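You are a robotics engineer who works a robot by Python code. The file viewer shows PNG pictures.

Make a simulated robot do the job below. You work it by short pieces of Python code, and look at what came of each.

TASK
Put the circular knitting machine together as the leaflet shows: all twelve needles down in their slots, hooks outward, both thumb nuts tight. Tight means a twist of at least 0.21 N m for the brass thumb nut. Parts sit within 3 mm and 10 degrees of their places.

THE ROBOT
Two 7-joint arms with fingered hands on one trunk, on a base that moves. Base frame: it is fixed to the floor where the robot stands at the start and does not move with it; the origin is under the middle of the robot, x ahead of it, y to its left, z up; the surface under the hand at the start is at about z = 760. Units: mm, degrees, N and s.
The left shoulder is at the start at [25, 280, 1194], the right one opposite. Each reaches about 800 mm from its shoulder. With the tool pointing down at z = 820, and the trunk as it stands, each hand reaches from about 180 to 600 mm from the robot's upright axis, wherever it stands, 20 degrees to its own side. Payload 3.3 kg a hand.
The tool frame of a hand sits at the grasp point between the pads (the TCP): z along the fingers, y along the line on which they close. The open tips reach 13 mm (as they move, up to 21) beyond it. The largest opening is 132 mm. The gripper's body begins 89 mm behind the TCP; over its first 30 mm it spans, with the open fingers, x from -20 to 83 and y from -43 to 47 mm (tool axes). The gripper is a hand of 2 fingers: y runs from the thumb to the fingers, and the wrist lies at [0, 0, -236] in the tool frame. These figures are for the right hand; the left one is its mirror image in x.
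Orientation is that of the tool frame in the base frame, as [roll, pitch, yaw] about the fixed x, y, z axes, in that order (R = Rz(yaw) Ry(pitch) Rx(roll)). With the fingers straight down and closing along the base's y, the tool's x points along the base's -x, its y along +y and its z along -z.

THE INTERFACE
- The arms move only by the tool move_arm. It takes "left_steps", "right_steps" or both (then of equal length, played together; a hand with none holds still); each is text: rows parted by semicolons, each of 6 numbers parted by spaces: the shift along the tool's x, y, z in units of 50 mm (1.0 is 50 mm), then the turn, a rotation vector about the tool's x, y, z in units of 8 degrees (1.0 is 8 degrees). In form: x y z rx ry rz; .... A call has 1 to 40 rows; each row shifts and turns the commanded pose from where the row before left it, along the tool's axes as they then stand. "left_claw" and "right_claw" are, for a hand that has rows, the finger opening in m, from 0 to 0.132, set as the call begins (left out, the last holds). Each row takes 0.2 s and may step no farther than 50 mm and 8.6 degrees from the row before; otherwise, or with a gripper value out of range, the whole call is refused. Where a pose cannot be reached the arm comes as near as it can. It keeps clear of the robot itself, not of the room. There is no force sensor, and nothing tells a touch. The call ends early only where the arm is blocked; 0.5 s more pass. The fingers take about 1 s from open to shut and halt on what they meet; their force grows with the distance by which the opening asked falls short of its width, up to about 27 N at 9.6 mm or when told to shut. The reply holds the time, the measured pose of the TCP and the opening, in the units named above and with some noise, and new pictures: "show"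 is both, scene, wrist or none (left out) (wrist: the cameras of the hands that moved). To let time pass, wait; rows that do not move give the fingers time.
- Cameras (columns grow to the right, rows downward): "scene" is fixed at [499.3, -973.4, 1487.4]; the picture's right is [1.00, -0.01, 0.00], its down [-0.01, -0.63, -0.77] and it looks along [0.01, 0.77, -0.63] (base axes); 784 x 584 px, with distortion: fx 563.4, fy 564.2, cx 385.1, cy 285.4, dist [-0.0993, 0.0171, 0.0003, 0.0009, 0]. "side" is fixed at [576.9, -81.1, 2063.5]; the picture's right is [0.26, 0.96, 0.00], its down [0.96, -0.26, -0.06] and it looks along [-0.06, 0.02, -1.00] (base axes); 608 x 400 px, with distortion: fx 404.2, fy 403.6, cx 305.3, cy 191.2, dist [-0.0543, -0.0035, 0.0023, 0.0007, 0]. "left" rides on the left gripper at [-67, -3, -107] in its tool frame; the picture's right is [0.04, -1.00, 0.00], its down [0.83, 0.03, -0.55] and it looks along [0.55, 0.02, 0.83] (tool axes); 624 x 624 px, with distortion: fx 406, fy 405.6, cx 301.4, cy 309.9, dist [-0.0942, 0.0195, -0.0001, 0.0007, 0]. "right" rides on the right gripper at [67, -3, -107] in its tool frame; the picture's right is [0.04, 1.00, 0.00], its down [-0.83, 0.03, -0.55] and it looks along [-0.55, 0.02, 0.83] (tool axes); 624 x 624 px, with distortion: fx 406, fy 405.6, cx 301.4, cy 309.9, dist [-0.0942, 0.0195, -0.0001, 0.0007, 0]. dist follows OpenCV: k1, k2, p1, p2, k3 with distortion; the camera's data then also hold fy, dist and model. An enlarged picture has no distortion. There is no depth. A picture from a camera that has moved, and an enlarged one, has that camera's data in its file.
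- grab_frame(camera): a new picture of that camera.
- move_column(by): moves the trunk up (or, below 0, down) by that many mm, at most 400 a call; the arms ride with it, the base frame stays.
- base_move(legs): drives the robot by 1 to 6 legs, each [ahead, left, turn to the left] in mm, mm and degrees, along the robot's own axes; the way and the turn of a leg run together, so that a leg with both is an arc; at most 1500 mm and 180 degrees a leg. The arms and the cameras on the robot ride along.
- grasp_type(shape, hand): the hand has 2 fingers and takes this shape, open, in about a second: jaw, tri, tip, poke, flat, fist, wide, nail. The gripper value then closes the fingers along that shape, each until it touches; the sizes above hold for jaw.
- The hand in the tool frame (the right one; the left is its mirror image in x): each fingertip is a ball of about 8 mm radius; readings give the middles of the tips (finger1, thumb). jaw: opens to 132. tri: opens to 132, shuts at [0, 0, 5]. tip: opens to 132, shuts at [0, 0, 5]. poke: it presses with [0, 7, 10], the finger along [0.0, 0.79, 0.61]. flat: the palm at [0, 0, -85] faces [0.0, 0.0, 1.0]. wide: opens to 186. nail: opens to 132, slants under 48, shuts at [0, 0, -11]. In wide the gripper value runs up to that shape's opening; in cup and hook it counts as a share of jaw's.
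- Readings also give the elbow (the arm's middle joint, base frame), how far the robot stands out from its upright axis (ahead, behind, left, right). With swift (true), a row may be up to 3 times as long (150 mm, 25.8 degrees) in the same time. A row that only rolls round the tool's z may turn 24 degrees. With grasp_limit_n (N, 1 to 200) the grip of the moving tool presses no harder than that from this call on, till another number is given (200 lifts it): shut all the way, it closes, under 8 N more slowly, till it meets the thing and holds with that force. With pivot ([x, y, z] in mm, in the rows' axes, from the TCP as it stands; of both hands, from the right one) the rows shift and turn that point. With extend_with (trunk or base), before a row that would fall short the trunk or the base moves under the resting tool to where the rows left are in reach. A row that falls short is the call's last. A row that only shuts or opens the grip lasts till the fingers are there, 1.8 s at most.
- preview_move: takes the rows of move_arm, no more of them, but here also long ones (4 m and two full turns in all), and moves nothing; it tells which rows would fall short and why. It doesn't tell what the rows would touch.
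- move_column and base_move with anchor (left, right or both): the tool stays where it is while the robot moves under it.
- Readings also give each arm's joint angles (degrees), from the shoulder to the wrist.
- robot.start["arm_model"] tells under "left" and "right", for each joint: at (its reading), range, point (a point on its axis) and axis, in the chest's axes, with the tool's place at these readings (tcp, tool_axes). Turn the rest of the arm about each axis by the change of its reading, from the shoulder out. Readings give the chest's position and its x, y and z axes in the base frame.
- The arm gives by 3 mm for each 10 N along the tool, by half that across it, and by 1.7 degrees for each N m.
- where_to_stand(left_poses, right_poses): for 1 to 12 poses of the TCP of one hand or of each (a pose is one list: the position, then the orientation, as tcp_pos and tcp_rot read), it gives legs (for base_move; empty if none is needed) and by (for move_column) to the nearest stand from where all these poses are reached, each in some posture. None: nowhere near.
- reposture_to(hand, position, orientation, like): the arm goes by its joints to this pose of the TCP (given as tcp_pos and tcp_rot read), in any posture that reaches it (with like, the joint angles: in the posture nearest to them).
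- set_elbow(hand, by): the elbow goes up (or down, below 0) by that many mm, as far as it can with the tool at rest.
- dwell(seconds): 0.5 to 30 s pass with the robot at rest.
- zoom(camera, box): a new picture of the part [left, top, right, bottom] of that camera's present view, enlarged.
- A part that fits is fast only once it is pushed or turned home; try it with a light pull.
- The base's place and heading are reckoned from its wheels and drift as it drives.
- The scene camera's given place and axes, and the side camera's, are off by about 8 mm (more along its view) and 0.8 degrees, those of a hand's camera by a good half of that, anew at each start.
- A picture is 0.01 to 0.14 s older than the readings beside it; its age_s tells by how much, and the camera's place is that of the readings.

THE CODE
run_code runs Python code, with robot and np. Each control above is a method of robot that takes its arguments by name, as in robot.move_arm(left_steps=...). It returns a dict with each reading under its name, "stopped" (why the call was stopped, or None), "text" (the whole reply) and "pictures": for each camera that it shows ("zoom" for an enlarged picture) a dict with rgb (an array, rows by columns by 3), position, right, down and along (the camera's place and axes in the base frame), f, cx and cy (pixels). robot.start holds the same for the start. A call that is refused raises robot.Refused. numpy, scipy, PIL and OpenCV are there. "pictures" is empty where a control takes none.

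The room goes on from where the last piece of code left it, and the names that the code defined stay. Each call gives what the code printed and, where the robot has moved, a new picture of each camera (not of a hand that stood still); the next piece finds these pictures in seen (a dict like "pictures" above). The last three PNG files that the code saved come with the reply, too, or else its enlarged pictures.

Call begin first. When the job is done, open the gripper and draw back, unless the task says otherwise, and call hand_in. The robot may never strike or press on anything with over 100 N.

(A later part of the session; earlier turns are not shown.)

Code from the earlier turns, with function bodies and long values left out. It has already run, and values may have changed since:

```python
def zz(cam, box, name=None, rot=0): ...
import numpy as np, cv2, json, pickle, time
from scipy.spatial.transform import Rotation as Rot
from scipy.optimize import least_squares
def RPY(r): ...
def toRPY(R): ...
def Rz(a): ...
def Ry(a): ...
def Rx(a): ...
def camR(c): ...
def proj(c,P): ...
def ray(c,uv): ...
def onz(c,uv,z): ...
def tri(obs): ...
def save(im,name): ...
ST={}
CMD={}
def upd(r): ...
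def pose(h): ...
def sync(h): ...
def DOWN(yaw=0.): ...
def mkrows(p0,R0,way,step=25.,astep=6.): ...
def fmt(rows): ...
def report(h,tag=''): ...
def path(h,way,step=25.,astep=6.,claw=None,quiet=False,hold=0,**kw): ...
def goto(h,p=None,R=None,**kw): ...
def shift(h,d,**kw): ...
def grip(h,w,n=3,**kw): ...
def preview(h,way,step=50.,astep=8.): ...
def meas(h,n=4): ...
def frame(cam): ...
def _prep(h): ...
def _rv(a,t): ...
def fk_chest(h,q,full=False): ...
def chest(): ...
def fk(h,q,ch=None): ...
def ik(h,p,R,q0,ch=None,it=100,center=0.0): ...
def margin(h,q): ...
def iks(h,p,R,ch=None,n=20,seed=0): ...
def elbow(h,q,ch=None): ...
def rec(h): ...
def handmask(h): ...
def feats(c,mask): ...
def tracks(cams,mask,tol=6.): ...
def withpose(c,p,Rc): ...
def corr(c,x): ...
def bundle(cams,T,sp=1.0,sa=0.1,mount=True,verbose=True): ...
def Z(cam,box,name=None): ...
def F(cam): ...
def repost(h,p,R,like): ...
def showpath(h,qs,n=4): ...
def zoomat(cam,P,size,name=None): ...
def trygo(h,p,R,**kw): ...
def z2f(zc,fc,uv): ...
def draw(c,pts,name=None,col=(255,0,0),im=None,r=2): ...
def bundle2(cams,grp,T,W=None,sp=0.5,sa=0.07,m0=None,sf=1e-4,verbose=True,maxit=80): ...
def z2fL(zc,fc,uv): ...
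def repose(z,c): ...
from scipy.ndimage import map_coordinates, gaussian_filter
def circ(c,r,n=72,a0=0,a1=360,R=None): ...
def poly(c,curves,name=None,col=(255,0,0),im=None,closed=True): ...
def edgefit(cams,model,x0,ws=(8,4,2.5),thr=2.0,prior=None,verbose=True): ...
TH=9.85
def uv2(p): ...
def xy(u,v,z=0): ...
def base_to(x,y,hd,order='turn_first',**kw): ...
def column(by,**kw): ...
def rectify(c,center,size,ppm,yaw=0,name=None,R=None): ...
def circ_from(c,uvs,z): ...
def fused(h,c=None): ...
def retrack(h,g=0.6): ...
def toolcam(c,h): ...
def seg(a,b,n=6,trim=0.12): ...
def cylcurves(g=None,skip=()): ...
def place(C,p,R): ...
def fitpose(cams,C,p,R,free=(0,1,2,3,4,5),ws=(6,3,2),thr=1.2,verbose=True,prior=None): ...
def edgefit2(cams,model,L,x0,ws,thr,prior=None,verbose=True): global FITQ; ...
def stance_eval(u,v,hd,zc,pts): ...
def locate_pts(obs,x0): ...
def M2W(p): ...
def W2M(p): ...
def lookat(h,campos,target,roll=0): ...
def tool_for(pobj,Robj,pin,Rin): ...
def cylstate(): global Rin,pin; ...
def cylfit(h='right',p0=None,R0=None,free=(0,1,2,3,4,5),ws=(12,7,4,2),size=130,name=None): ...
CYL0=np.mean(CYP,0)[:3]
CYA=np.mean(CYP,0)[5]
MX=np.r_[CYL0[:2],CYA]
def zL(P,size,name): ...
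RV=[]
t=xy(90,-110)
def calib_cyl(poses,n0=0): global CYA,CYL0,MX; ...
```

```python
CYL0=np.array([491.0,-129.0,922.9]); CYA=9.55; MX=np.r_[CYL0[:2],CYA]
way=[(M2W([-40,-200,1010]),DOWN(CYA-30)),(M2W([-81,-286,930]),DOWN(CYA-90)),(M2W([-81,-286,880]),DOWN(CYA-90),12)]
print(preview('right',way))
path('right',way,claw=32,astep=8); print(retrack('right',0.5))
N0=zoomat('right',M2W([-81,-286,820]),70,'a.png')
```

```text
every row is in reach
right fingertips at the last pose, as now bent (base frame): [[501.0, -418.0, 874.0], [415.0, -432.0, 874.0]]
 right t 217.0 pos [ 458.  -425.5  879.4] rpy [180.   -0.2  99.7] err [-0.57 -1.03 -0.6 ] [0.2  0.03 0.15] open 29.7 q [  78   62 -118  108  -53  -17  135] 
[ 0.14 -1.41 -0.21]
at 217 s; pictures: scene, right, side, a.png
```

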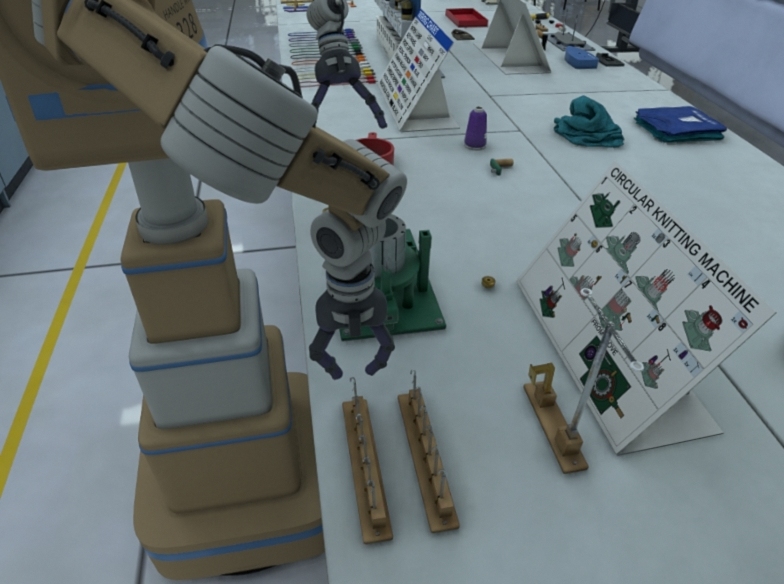

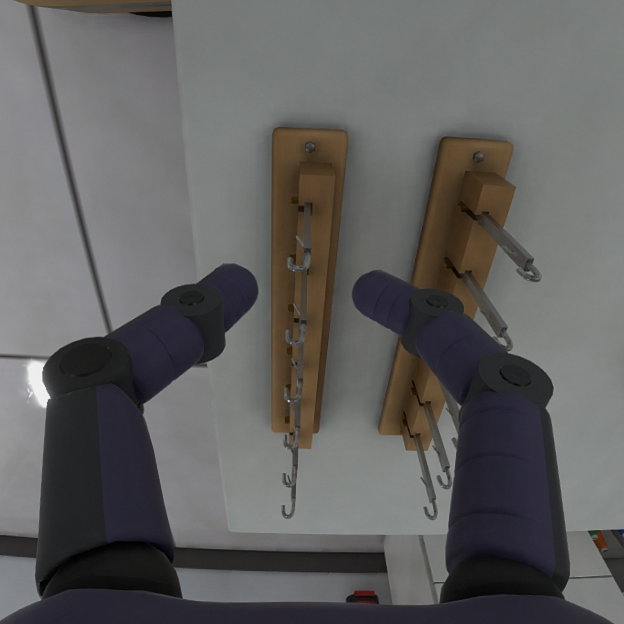

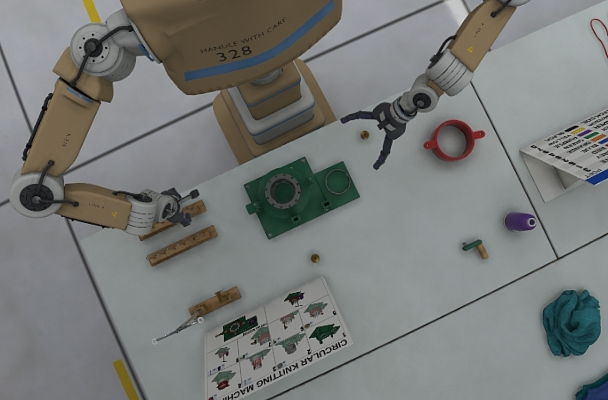

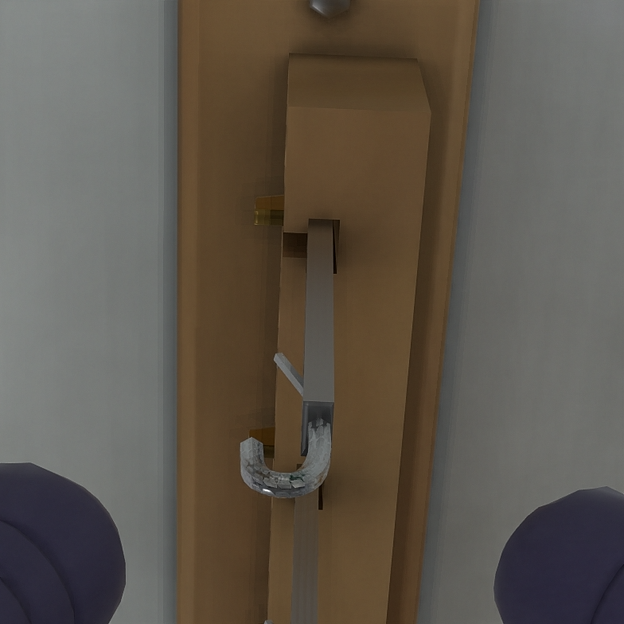

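```python
p,R=fused('right'); print('tcp',W2M(p))
for z in(790,793):
    print(z,[W2M(onz(N0,uv,z))[:2] for uv in [(287,107),(431,110),(309,219),(340,220),(336,273),(283,232),(282,256)]])
for z in(843,846): print(z,[W2M(onz(N0,uv,z))[:2] for uv in [(303,401),(334,402),(301,455)]])
c=F('right')
for uv in [(309,147),(478,157)]: print(W2M(onz(c,uv,765)))
for uv in [(307,261),(303,331),(299,389),(296,439),(294,476),(293,503)]: print(W2M(onz(c,uv,846)))
```

```text
tcp [ -81.09 -287.41  879.79]
790 [array([ -84.43, -271.05]), array([ -66.8 , -270.62]), array([ -81.05, -284.88]), array([ -77.1 , -284.84]), array([ -77.19, -291.86]), array([ -84.28, -286.72]), array([ -84.28, -289.89])]
793 [array([ -84.46, -270.24]), array([ -67.1 , -269.82]), array([ -81.13, -283.87]), array([ -77.24, -283.82]), array([ -77.33, -290.74]), array([ -84.31, -285.68]), array([ -84.31, -288.8 ])]
843 [array([ -82.17, -285.48]), array([ -79.07, -285.46]), array([ -82.08, -291.48])]
846 [array([ -82.26, -284.09]), array([ -79.22, -284.06]), array([ -82.17, -289.97])]
[ -79.64 -262.85  765.  ]
[  12.68 -262.6   765.  ]
[ -80.51 -289.75  846.  ]
[ -80.44 -324.15  846.  ]
[ -80.71 -359.71  846.  ]
[ -80.76 -397.91  846.  ]
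[ -80.67 -432.56  846.  ]
[ -80.3  -462.48  846.  ]
at 217 s; pictures: none, as the robot has not moved
```

```python
def mshift(h,d,**kw): return shift(h,Rz(MX[2])@np.array(d,float),**kw)
mshift('right',[0.9,0,0],quiet=True)
mshift('right',[0,0,827.5-879.8],step=10)
N1=zoomat('right',M2W([-80.3,-287,820]),75,'a.png')
p,R=fused('right'); print('tcp',W2M(p))
Z('scene',[320,350,390,430],'b.png');
```

```text
right t 219.0 pos [ 459.9 -426.9  825.9] rpy [-179.9   -0.2   99.6] err [ 0.37 -1.87 -1.69] [0.1  0.15 0.01] open 29.7 q [  69   56 -119   98  -44  -17  130] 
tcp [ -79.42 -287.1   826.81]
at 219 s; pictures: scene, right, side, a.png, b.png
```

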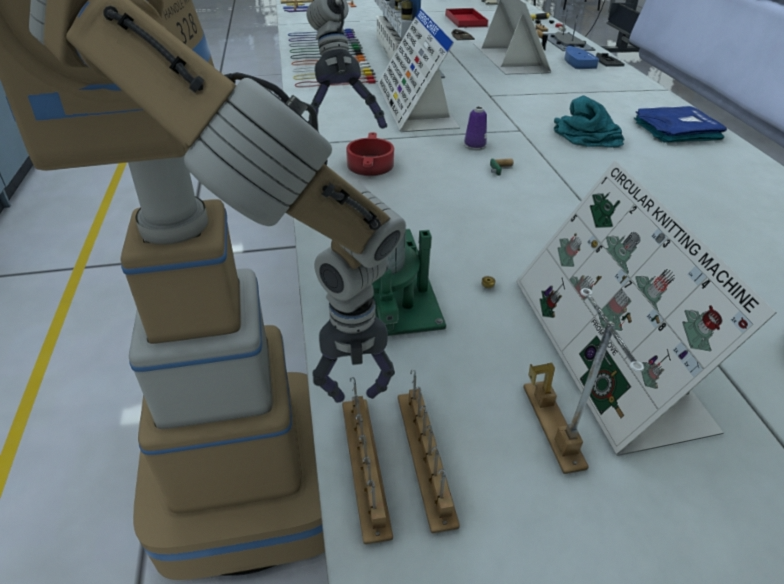

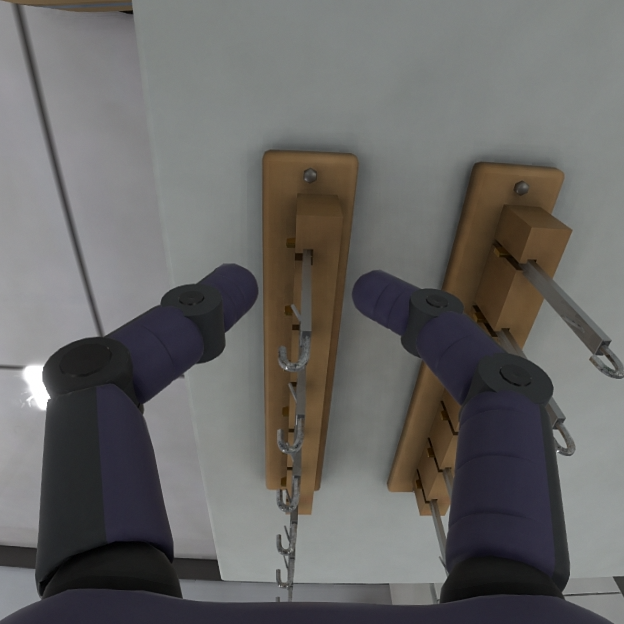

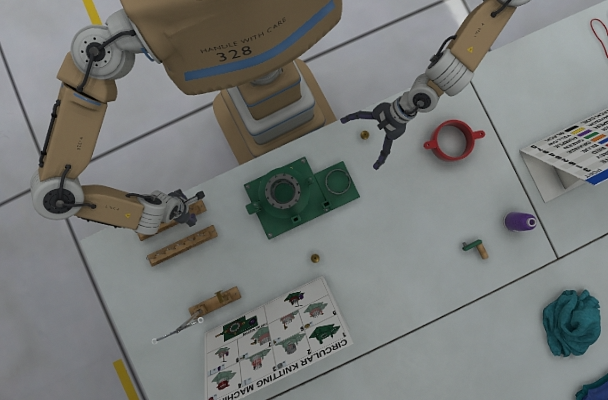

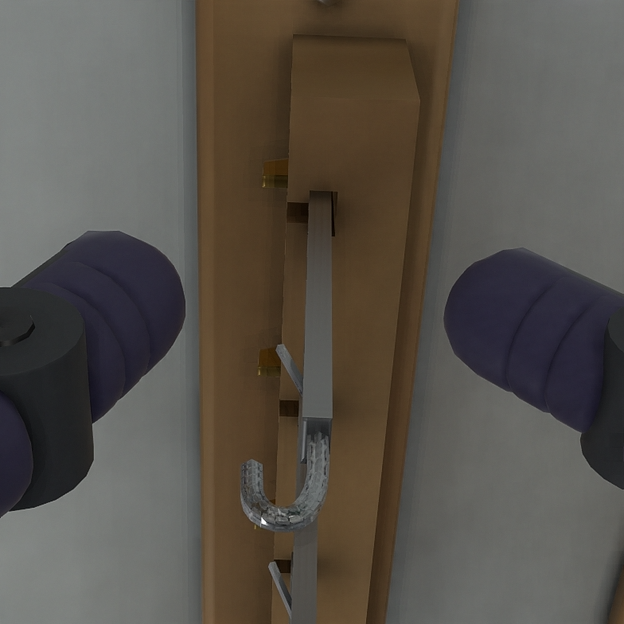

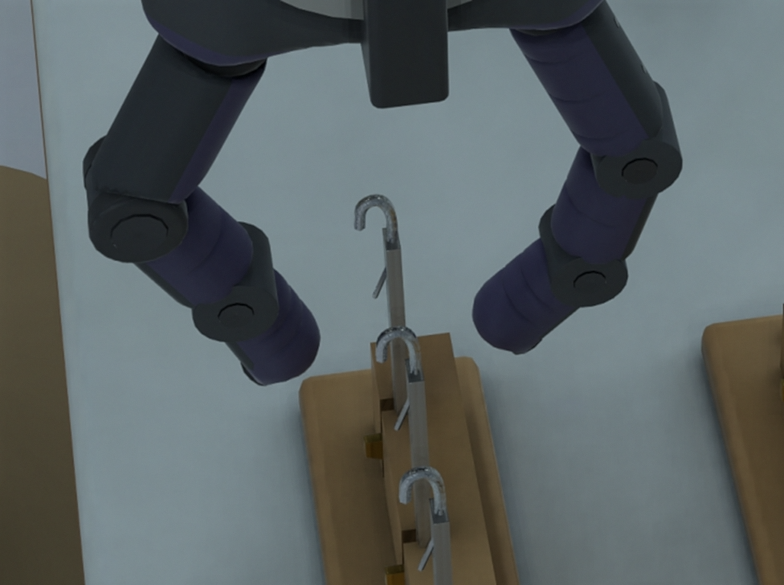

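```python
grip('right',9,n=4,quiet=True)
grip('right',0,n=5,grasp_limit_n=12); print(ST['right_fingertips'])
N2=zoomat('right',M2W([-80.3,-287,820]),75,'a.png')
mshift('right',[0,0,40],step=5)
mshift('right',[0,0,40],step=15); print(ST['right_fingertips'])
N3=Z('right',[215,190,395,370],'b.png')
Z('scene',[315,320,385,400],'c.png');
```

```text
right t 222.3 pos [ 459.7 -426.9  826.2] rpy [180.   -0.2  99.7] err [ 0.17 -1.87 -1.39] [0.11 0.05 0.11] open 0.0 q [  69   56 -119   98  -44  -18  130] 
[[0.3, 7.4, 4.7], [-0.2, -6.1, 4.6]]
 right t 224.2 pos [ 459.6 -425.3  867.3] rpy [180.   -0.2  99.7] err [ 0.07 -0.27 -0.29] [0.11 0.05 0.11] open 0.0 q [  77   60 -120  106  -51  -17  134] 
 right t 225.2 pos [ 459.3 -425.   907.3] rpy [179.9  -0.2  99.7] err [-0.23  0.03 -0.29] [ 0.13 -0.04  0.11] open 0.0 q [  82   64 -117  113  -59  -16  138] 
[[0.3, 7.4, 4.7], [-0.2, -6.1, 4.6]]
at 225 s; pictures: scene, right, side, a.png, b.png, c.png
```

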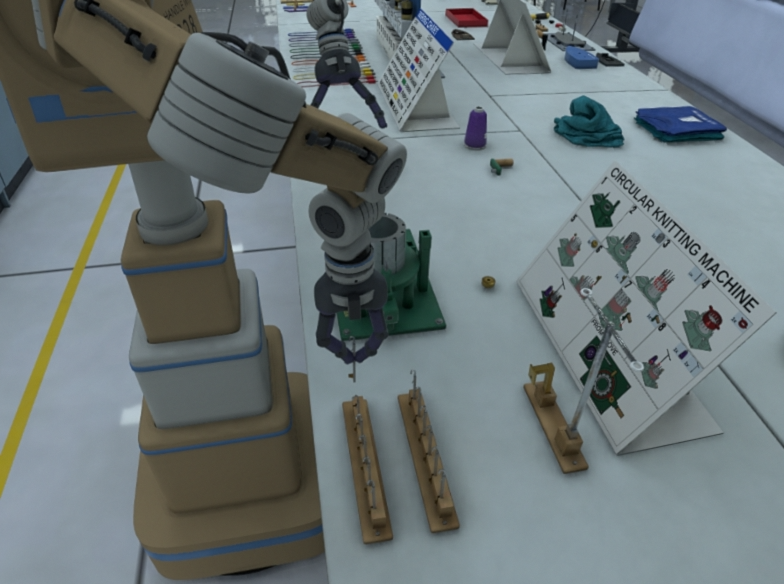

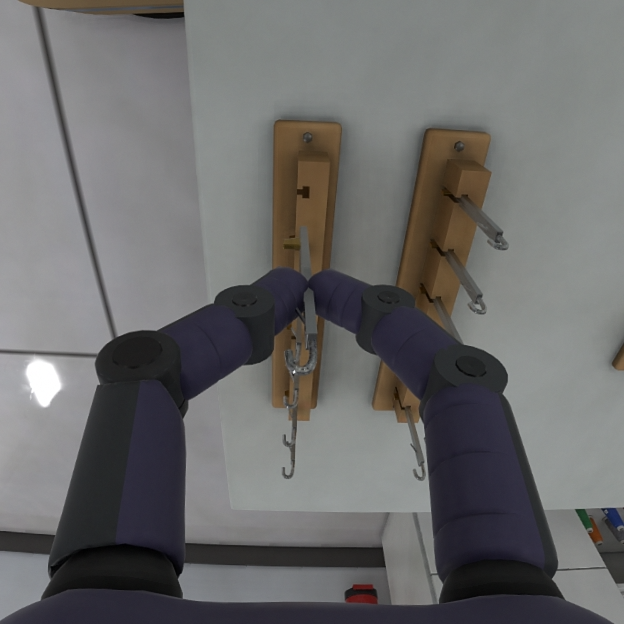

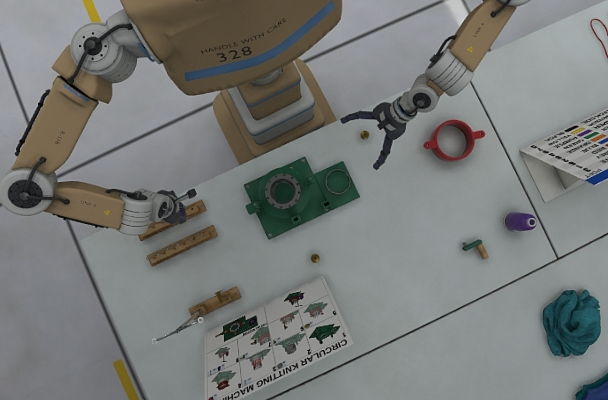

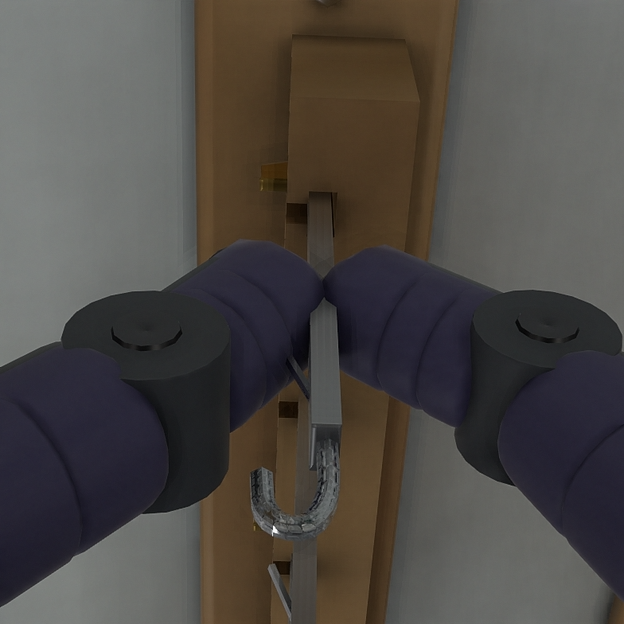

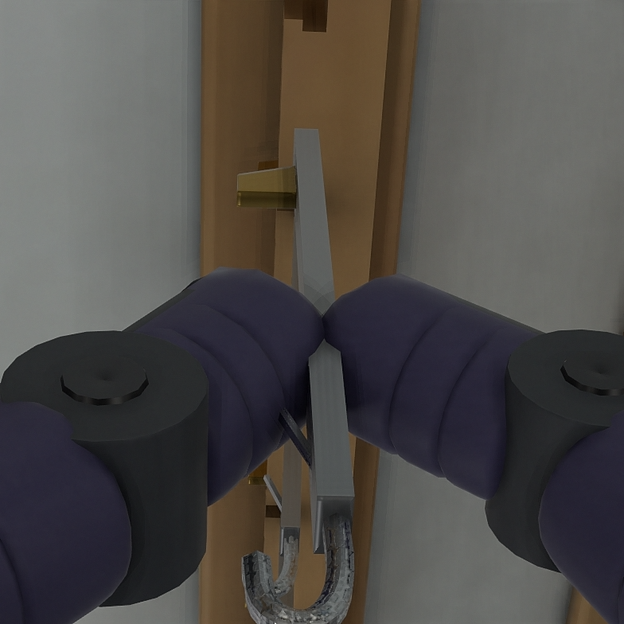

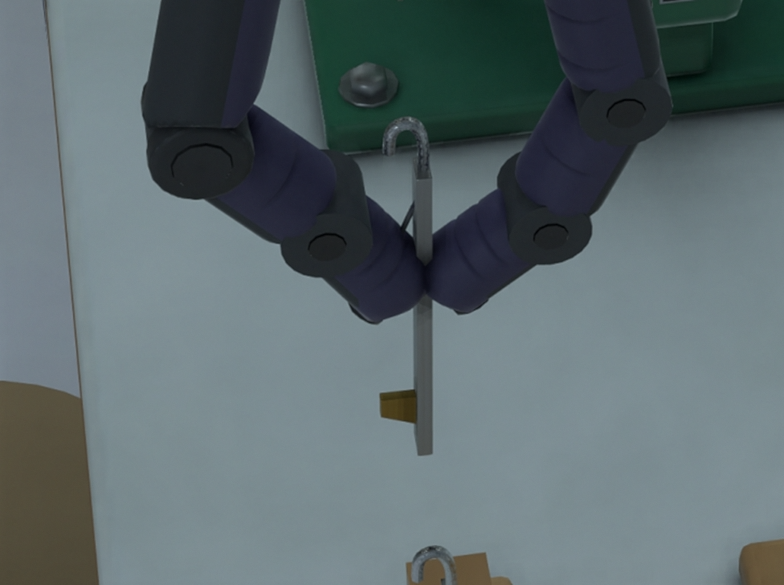

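```python
pL,RL=lookat('left',M2W([-70,300,1000]),M2W([0,0,935]))
print(W2M(pL)); trygo('left',pL,RL)
RS=45.57
def slotpos(k,z): return M2W(Rz(30*k)@[RS,0,0]+[0,0,z])
k=9  # far from the left camera
yaw=CYA+30*k+90-360; print(yaw)
way=[(M2W([-81,-286,1000]),DOWN(CYA-90)),(M2W([-20,-150,1010]),DOWN(yaw-30)),(slotpos(k,1000),DOWN(yaw))]
print(preview('right',way))
path('right',way,step=20,astep=6); retrack('right',0.5)
NL=zL(slotpos(k,975),130,'a.png'); NR=Z('right',[215,190,395,370],'b.png')
```

```text
[-42.02 180.39 970.12]
 left t 226.5 pos [419.   40.3 972.1] rpy [177.7 -44.4 -63.9] err [-0.64 -1.62  1.98] [ 0.11 -0.02  0.1 ] open 131.8 q [  72   43 -108  114  -23  -10  -22] 
9.550000000000011
every row is in reach
right fingertips at the last pose, as now bent (base frame): [[497.0, -167.0, 994.0], [499.0, -181.0, 995.0]]
 right t 231.7 pos [ 497.5 -173.9 1000.8] rpy [ 179.7    0.1 -170.3] err [-1.06  0.04  0.8 ] [ 0.31 -0.05  0.15] open 0.0 q [  98   17 -114  101  -67    3   86]
at 232 s; pictures: scene, right, left, side, a.png, b.png
```

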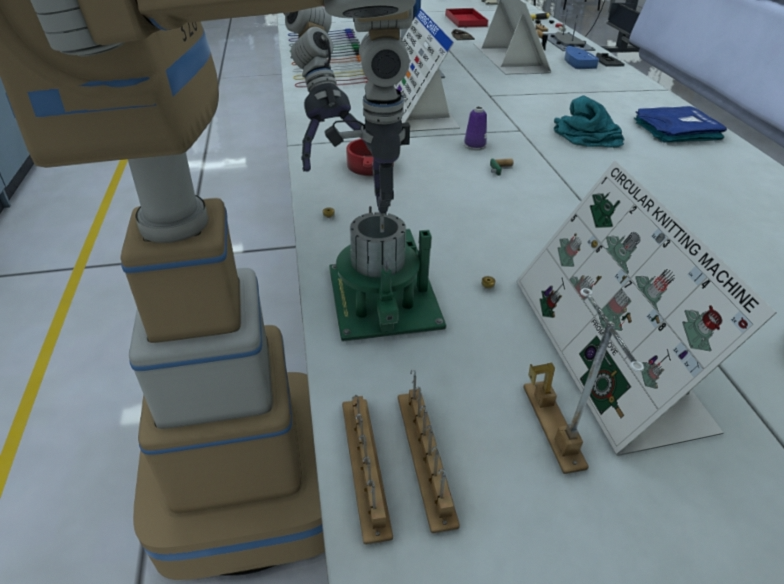

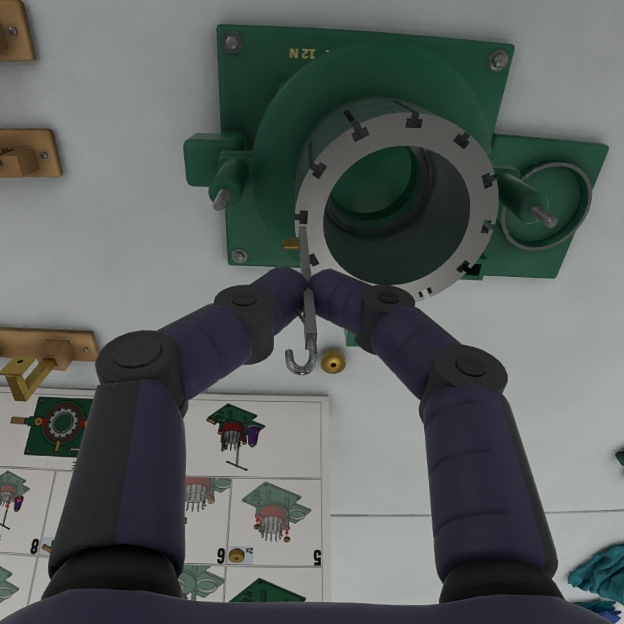

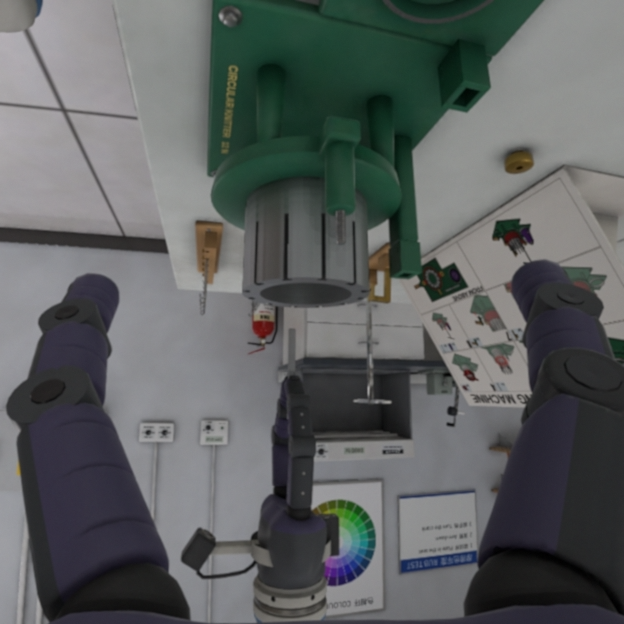

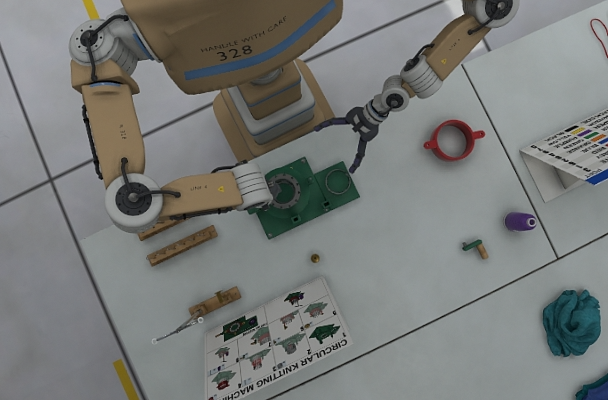

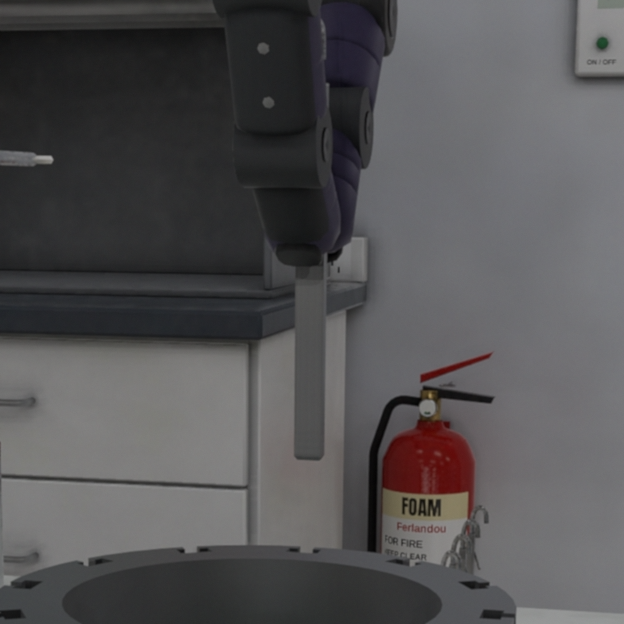

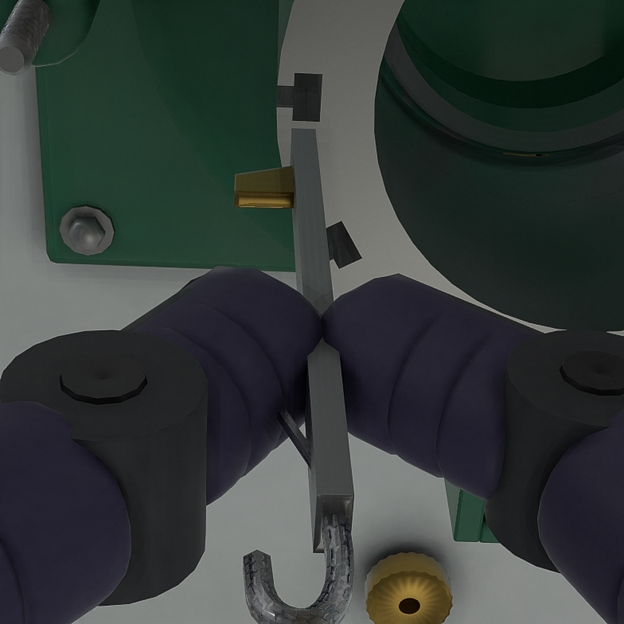

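```python
def register(z,free=(0,1,2,3,4,5),ws=(12,7,4,2),C=None,prior=None):
    """rigid map (p,R) that takes this picture's world to the one where the cylinder is at its nominal place"""
    p,R=fitpose([z],C or cylcurves(),CYL0,Rz(CYA),free=free,ws=ws,verbose=False,prior=prior)
    Rr=Rz(CYA)@R.T; return (CYL0-Rr@p,Rr),p-CYL0,FITQ
def apply(T,c): return withpose(c,T[0]+T[1]@c['position'],T[1]@camR(c).T)
zr=zoomat('right',CYL0,125); zl=zoomat('left',CYL0,125)
TR,d,q=register(zr); print('R',d,q,Rot.from_matrix(TR[1]).as_rotvec(degrees=True))
TL,d,q=register(zl,free=(0,1,2),ws=(20,12,7,4,2)); print('L',d,q)
zl2=apply(TL,zl); save(np.rot90(poly(zl2,place(cylcurves(),CYL0,Rz(CYA)),closed=False),2),'a.png')
nr=apply(TR,NR); nl=apply(TL,NL)
def rot180(uv): return (623-uv[0],623-uv[1])
Rn0=Rz(CYA+30*k); 
def needle_from(x): return slotpos(k,0)+x[:3],Rot.from_rotvec(x[3:6],degrees=True).as_matrix()@Rn0
def res(x):
    p,R=needle_from(x); L=x[6]; W=lambda v:p+R@np.array(v,float); r=[]
    for v,uv in [((1.5,-3,0),(291,129)),((-1.5,-3,0),(315,129)),((1.5,-3,L),(317,496)),((-1.5,-3,L),(352,495)),((1.5,3,L),(315,552))]: r+=list(proj(nr,W(v))[0]-uv)
    r+=list(proj(nl,W((-0.5,0,0)))[0]-rot180((309.5,459)))
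    r.append((proj(nl,W((0,0,40)))[0]-rot180((310.5,270)))[0])
    return np.array(r)
s=least_squares(res,[0,0,945,0,0,0,75]); print(s.x,s.fun)
p,R=needle_from(s.x); print('tilt in slot frame',Rn0.T@R[:,2],Rn0.T@(p-slotpos(k,0)))
NL2=zL(p+[0,0,3],40,'b.png')
```

```text
R [ 0.46  0.23 -0.55] (419, 480, 0.2188118549608764) [-0.05  0.02 -0.03]
L [ 2.47 -2.12  1.28] (451, 480, 0.2932547570692925)
[ -0.52  -0.86 943.23  -1.27  -0.63   2.27  77.84] [ 0.09 -1.14 -0.28 -1.24 -1.13 -1.01  1.25 -0.47 -0.16  1.4   2.95  1.61  1.22]
tilt in slot frame [-0.02 -0.01  1.  ] [  0.77  -0.66 943.23]
at 232 s; pictures: a.png, b.png
```

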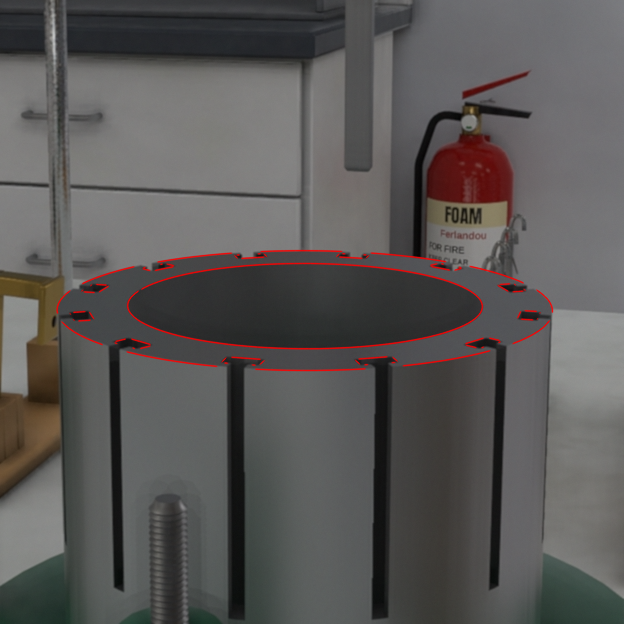

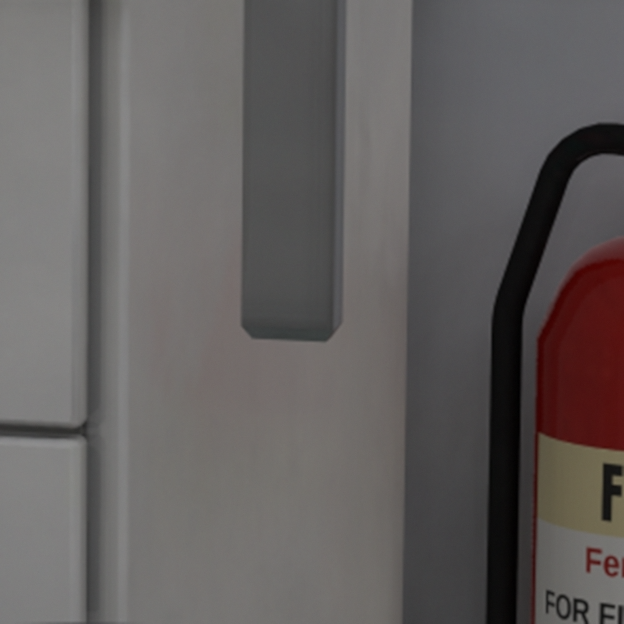

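```python
lib8=r'''
NLEN=78.
def gradim(c):
    im=gaussian_filter(c['rgb'].astype(float),(1.0,1.0,0)); gy,gx=np.gradient(im,axis=(0,1)); return gx,gy
def edgescore(c,G,C,cap=6.):
    tot=0;n=0
    for P in C:
        uv=proj(c,P); t=uv[-1]-uv[0]; t/=np.linalg.norm(t)+1e-9
        u=np.clip(np.round(uv[:,0]).astype(int),0,G[0].shape[1]-1); v=np.clip(np.round(uv[:,1]).astype(int),0,G[0].shape[0]-1)
        g=np.linalg.norm(-t[1]*G[0][v,u]+t[0]*G[1][v,u],axis=1); tot+=np.minimum(g,cap).sum(); n+=len(g)
    return tot/n
def ncurvesR(sg):
    y=3*sg
    return [seg([1.5,y,1.5],[1.5,y,9],6,0),seg([1.5,y,24],[1.5,y,42],12,0),seg([-1.5,y,1.5],[-1.5,y,42],26,0),seg([1.5,y,62],[1.5,y,77],14,0),seg([-1.5,y,62],[-1.5,y,77],14,0),
            seg([-1.1,y,.8],[1.1,y,.8],8,0),seg([-1.1,y,NLEN],[1.1,y,NLEN],8,0)]
def ncurvesL(p,R,cl):
    v=R.T@(cl['position']-p); a=np.sign(v[0])*np.sign(v[1])
    return [seg([-1.5*a,3,2],[-1.5*a,3,38],24,0),seg([1.5*a,-3,2],[1.5*a,-3,38],24,0),seg([0.7*np.sign(v[0]),-1.8,0],[0.7*np.sign(v[0]),1.8,0],10,0)]
def fitneedle(nr,nl,p0,R0,sg,coarse=True):
    """p0,R0: expected foot pose. Turns are about the pinch point (53 mm up)."""
    piv=np.array([0,0,53.])
    def pr(x):
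        R=R0@Rot.from_rotvec(x[3:6],degrees=True).as_matrix(); return p0+R0@(piv+x[:3])-R@piv,R
    x=np.zeros(6); CR=ncurvesR(sg); CL=ncurvesL(p0,R0,nl)
    if coarse:
        GR,GL=gradim(nr),gradim(nl)
        def search(c,G,C,i,ri,j,rj):
            best=(-1,0,0)
            for a in ri:
                for b in rj:
                    y=x.copy(); y[i]+=a; y[j]+=b; s=edgescore(c,G,place(C,*pr(y)))
                    if s>best[0]: best=(s,a,b)
            x[i]+=best[1]; x[j]+=best[2]; return best[0]
        for it in range(2):
            f=1 if it==0 else 0.4
            s1=search(nr,GR,CR[:5],0,np.arange(-1.5*f,1.51*f,0.12),4,np.arange(-6*f,6.01*f,0.2))
            s2=search(nl,GL,CL[:2],1,np.arange(-3*f,3.01*f,0.2),3,np.arange(-7*f,7.01*f,0.3))
            s3=search(nl,GL,CL[2:],2,np.arange(-4*f,4.01*f,0.15),5,[0])
    nr=dict(nr); nl=dict(nl); allC=CR+CL; A=np.concatenate(allC); L=np.cumsum([len(P) for P in allC])[:-1]; nR=sum(len(P) for P in CR)
    ims=[gaussian_filter(c['rgb'].astype(float),(0.8,0.8,0)) for c in (nr,nl)]
    for w in (4,2.5,2):
        p,R=pr(x); W=p+A@R.T; obs=[]
        for ci,c in enumerate((nr,nl)):
            uv=proj(c,W); t=np.concatenate([np.gradient(u,axis=0) for u in np.split(uv,L)]); t/=np.linalg.norm(t,axis=1,keepdims=True)+1e-9; nn=np.stack([-t[:,1],t[:,0]],1)
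            s=np.arange(-w-1,w+1.01,0.25); Q=uv[:,None,:]+nn[:,None,:]*s[None,:,None]
            V=np.stack([map_coordinates(ims[ci][...,ch],[Q[...,1],Q[...,0]],order=1,mode='nearest') for ch in range(3)],-1)
            g=np.linalg.norm(V[:,8:]-V[:,:-8],axis=2)/2; ss=s[4:-4]; j=g.argmax(1)
            ok=(g.max(1)>1)&(j>0)&(j<len(ss)-1)&((np.arange(len(A))<nR)==(ci==0))
            obs.append((c,np.where(ok)[0],(uv+nn*ss[j][:,None])[ok],nn[ok]))
        def f(y):
            p,R=pr(y); W=p+A@R.T
            return np.r_[np.concatenate([np.sum((proj(c,W[ii])-q)*nn,1) for c,ii,q,nn in obs]),y/np.array([2,2,3,4,4,1.0])]
        s=least_squares(lambda d:f(x+d-10),np.full(6,10.),loss='cauchy',f_scale=1.0,diff_step=1e-4); x=x+s.x-10
    q=(len(obs[0][1]),nR,len(obs[1][1]),len(A)-nR,round(float(np.median(np.abs(s.fun))),2))
    return pr(x)+(x,q)
def nwire():
    b=lambda z:np.array([[1.5,3,z],[-1.5,3,z],[-1.5,-3,z],[1.5,-3,z],[1.5,3,z]],float)
    return [b(0.8),b(NLEN)]+[np.array([[a,c,0.8],[a,c,NLEN]],float) for a in(-1.5,1.5) for c in(-3,3)]
def tile(ims,name,w=None):
    h=max(i.shape[0] for i in ims); save(np.concatenate([np.pad(i,((0,h-i.shape[0]),(0,4),(0,0))) for i in ims],1),name)
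def inspect(sg,name='a.png'):
    """needle held over the cylinder, tool at yaw CYA. sg=-1: thumb on the hook side; +1: finger on the hook side"""
    Rh=np.array([[0,sg,0],[sg,0,0],[0,0,-1.]]).T   # needle axes in the tool frame
    zr=zoomat('right',CYL0,125); TR,dR,qR=register(zr)
    zl=zoomat('left',CYL0,125); TL,dL,qL=register(zl,free=(0,1,2),ws=(20,12,7,4,2))
    nr0=Z('right',[225,205,385,365]); nr=apply(TR,nr0)
    tc=toolcam(nr0,'right'); Rt=camR(nr).T@camR(tc); pt=nr['position']-Rt@tc['position']   # tool pose, registered
    p0=pt+Rt@[0,0.6,57.5]; R0=Rt@Rh
    nl=apply(TL,zoomat('left',p0+[0,0,20],70))
    p,R,x,q=fitneedle(nr,nl,p0,R0,sg)
    pin,Rin=Rt.T@(p-pt),Rt.T@R
    print('needle x',x,q,'foot in tool',pin,'reg',dR,dL)
    W=place(nwire(),p,R)
    tile([poly(nr,W,closed=False)[:,140:480],np.rot90(poly(nl,W,closed=False),2)[:,160:460]],name)
    return pin,Rin
'''
open('lib8.py','w').write(lib8); exec(lib8)
pn,Rn=inspect(-1)
```

```text
needle x [ 0.93 -0.62 -0.36  0.4  -1.69 -0.24] (74, 88, 58, 58, 0.24) foot in tool [ 0.25 -1.89 57.83] reg [ 0.47  0.23 -0.56] [ 2.45 -2.07  1.3 ]
at 232 s; pictures: a.png
```

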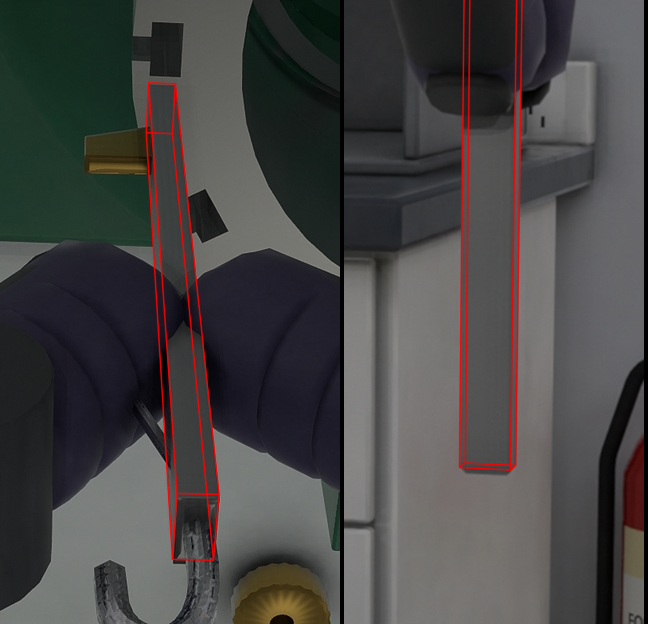

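```python
lib9=r'''
def regtool(ws=(10,6,3,2)):
    z=zoomat('right',CYL0,125); T,d,q=register(z,ws=ws); z2=apply(T,z); tc=toolcam(z,'right')
    Rt=camR(z2).T@camR(tc); return z2['position']-Rt@tc['position'],Rt,q,z2
def objmove(h,pin,Rin,pnow,Rnow,pdes,Rdes,rot=True,**kw):
    """shift the commanded pose so that the held thing goes from (pnow,Rnow) to (pdes,Rdes)"""
    pc,Rc=CMD[h]; dR=Rdes@Rnow.T if rot else np.eye(3); R2=dR@Rc
    return goto(h,pc+Rc@pin+(pdes-pnow)-R2@pin,R2,**kw)
def nstate(k,pn,Rn):
    pt,Rt,q,z=regtool(); p=pt+Rt@pn; R=Rt@Rn; Rk=Rz(CYA+30*k)
    e=Rk.T@(p-slotpos(k,CYL0[2])); a=Rot.from_matrix(Rk.T@R).as_rotvec(degrees=True)
    print('  foot rel. slot',e,'turn',a,'q',q[0],round(q[2],2)); return p,R,e,a
def servo(k,pn,Rn,hgt,tol=0.2,n=5):
    for i in range(n):
        p,R,e,a=nstate(k,pn,Rn)
        if np.abs(e[:2]).max()<tol and abs(e[2]-hgt)<0.7 and np.abs(a).max()<0.5: return True
        objmove('right',pn,Rn,p,R,slotpos(k,CYL0[2]+hgt),Rz(CYA+30*k),rot=np.abs(a).max()>0.3,step=5,quiet=True,hold=1)
    p,R,e,a=nstate(k,pn,Rn); return np.abs(e[:2]).max()<2*tol
def views(k,hgt,name):
    P=slotpos(k,CYL0[2]+hgt); zl=zoomat('left',P+[0,0,8],50); zr=Z('right',[260,195,350,285])
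    tile([zr['rgb'][:,100:520],np.rot90(zl['rgb'],2)[:,100:520]],name); return zr,zl
'''
open('lib9.py','w').write(lib9); exec(lib9)
print(servo(k,pn,Rn,3.0))
v0=views(k,3,'a.png')
```

```text
foot rel. slot [ 0.94 -0.9  19.85] turn [ 0.38 -1.4  -0.09] q 424 0.23
  foot rel. slot [ 1.58 -0.58  2.02] turn [-0.2  -0.44 -0.12] q 385 0.22
  foot rel. slot [-0.14 -0.33  2.78] turn [ 0.31 -0.03 -0.09] q 383 0.23
  foot rel. slot [-0.25  0.8   3.82] turn [ 0.17  0.12 -0.11] q 380 0.23
  foot rel. slot [-0.11  0.18  2.85] turn [ 0.13  0.14 -0.09] q 391 0.24
True
at 235 s; pictures: scene, right, side, a.png
```

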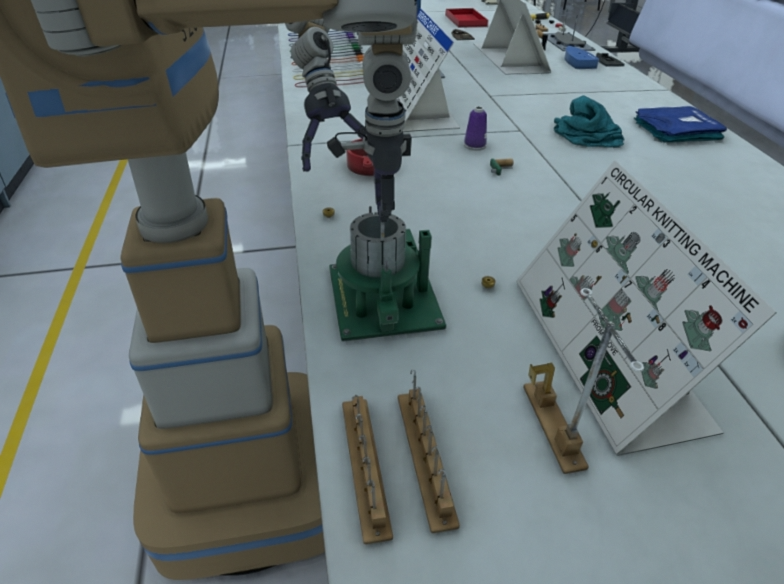

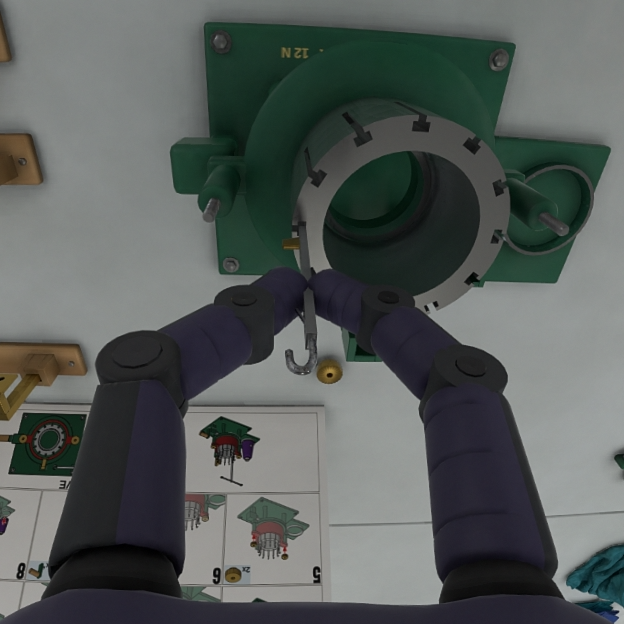

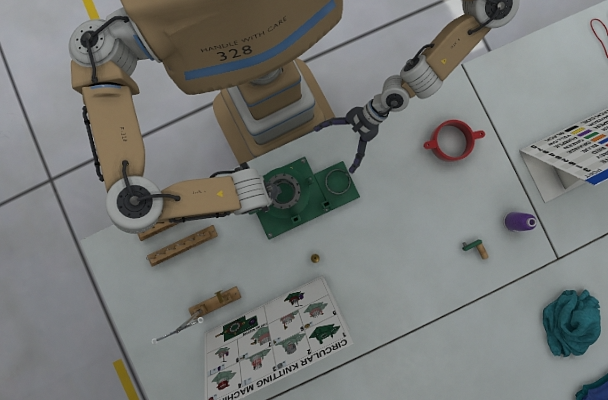

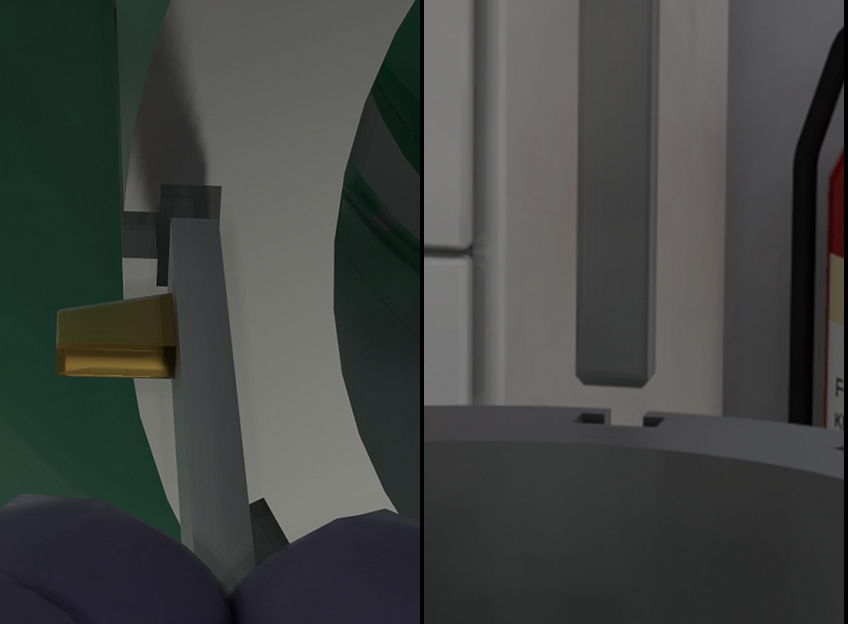

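```python
def slip(ref,box=(1,)):
    """shift (px) of the needle's upper end in the hand camera, against a reference zoom"""
    z=Z('right',[225,205,385,365]); a=cv2.cvtColor(ref['rgb'],cv2.COLOR_RGB2GRAY); b=cv2.cvtColor(z['rgb'],cv2.COLOR_RGB2GRAY)
    return z
shift('right',[0,0,-9],step=1.5,hold=1)
nstate(k,pn,Rn); v1=views(k,0,'a.png')
```

```text
right t 236.2 pos [ 499.1 -174.1  974.7] rpy [ 178.1   -0.4 -170.4] err [-0.65 -0.88 -0.01] [-0.12 -0.09 -0.35] open 0.0 q [  94   17 -115   99  -64    0   83] 
  foot rel. slot [-0.01 -0.05 -5.93] turn [ 0.16  0.08 -0.09] q 363 0.24
at 236 s; pictures: scene, right, side, a.png
```

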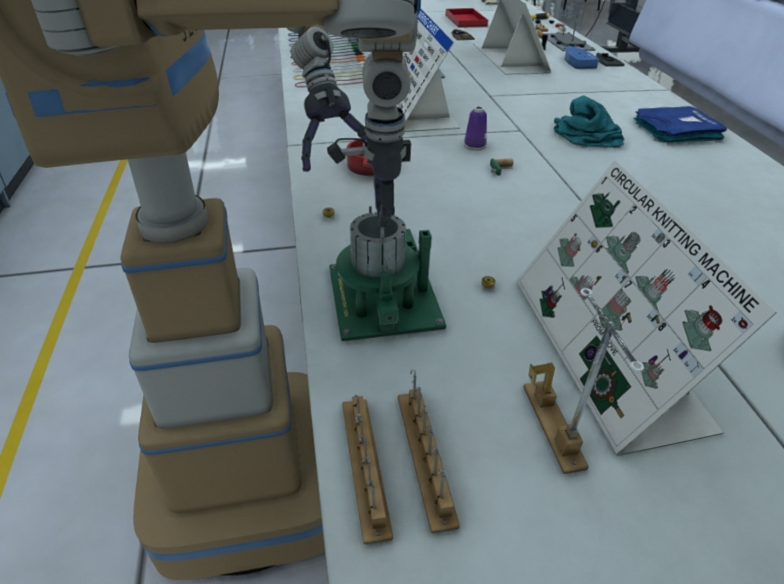

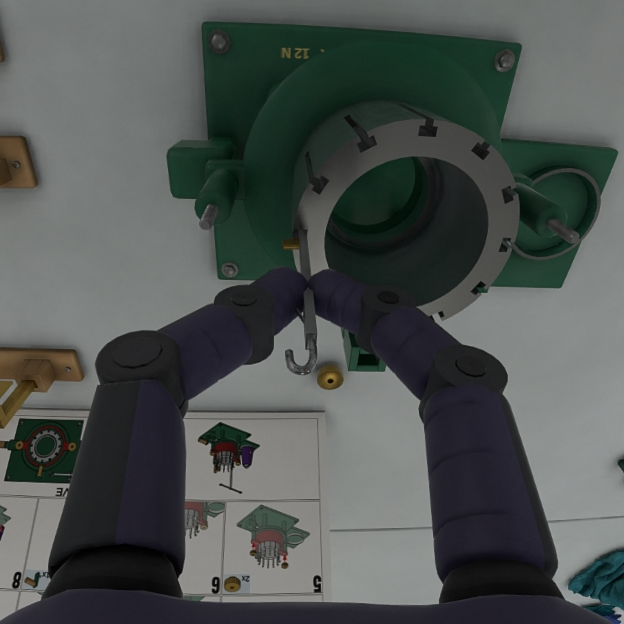

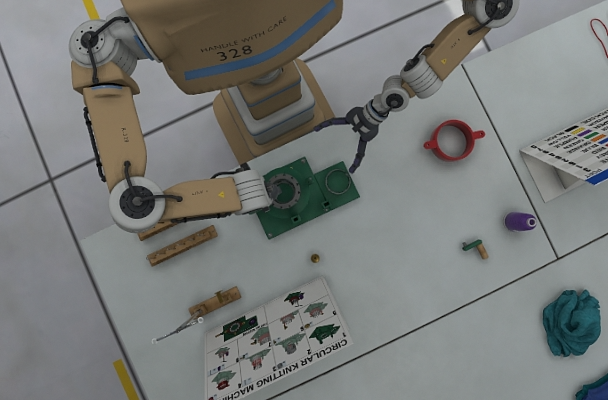

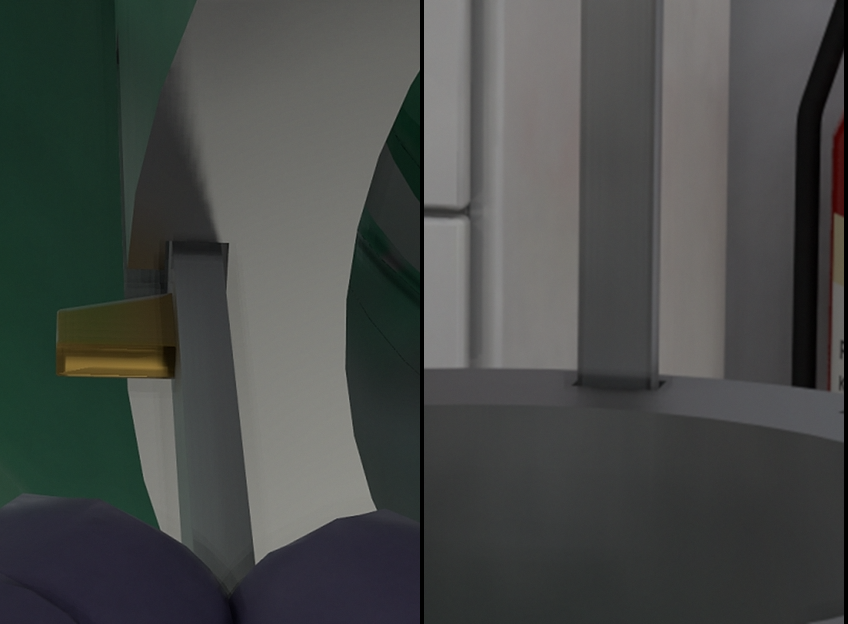

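```python
shift('right',[0,0,-17],step=3,hold=1); nstate(k,pn,Rn); v2=views(k,0,'a.png')
shift('right',[0,0,-18],step=3,hold=1); nstate(k,pn,Rn); v3=Z('right',[225,205,385,365],'b.png')
grip('right',32,n=5)
shift('right',[0,0,62],step=10)
zs=Z('scene',[345,195,415,275],'c.png')
```

```text
right t 237.9 pos [ 498.8 -174.1  956.8] rpy [ 178.1   -0.4 -170.4] err [-0.95 -0.88 -0.91] [-0.12 -0.09 -0.35] open 0.0 q [  91   17 -116   97  -63   -1   81] 
  foot rel. slot [ -0.43  -0.82 -23.84] turn [ 0.13  0.14 -0.11] q 363 0.24
 right t 239.4 pos [ 499.8 -174.8  939.6] rpy [ 178.1   -0.4 -170.4] err [ 0.05 -1.58 -0.11] [-0.12 -0.09 -0.35] open 0.0 q [  89   16 -117   94  -61   -3   80] 
  foot rel. slot [  0.39  -1.01 -40.75] turn [ 0.15  0.1  -0.1 ] q 367 0.23
 right t 241.4 pos [ 499.8 -174.8  939.7] rpy [ 178.1   -0.4 -170.4] err [ 0.05 -1.58 -0.01] [-0.12 -0.09 -0.35] open 33.4 q [  89   16 -117   95  -61   -3   80] 
 right t 243.2 pos [ 498.5 -174.1 1001.9] rpy [ 178.1   -0.4 -170.4] err [-1.25 -0.88  0.19] [-0.12 -0.09 -0.35] open 33.4 q [  96   19 -112  101  -68    2   84]
at 243 s; pictures: scene, right, side, a.png, b.png, c.png
```

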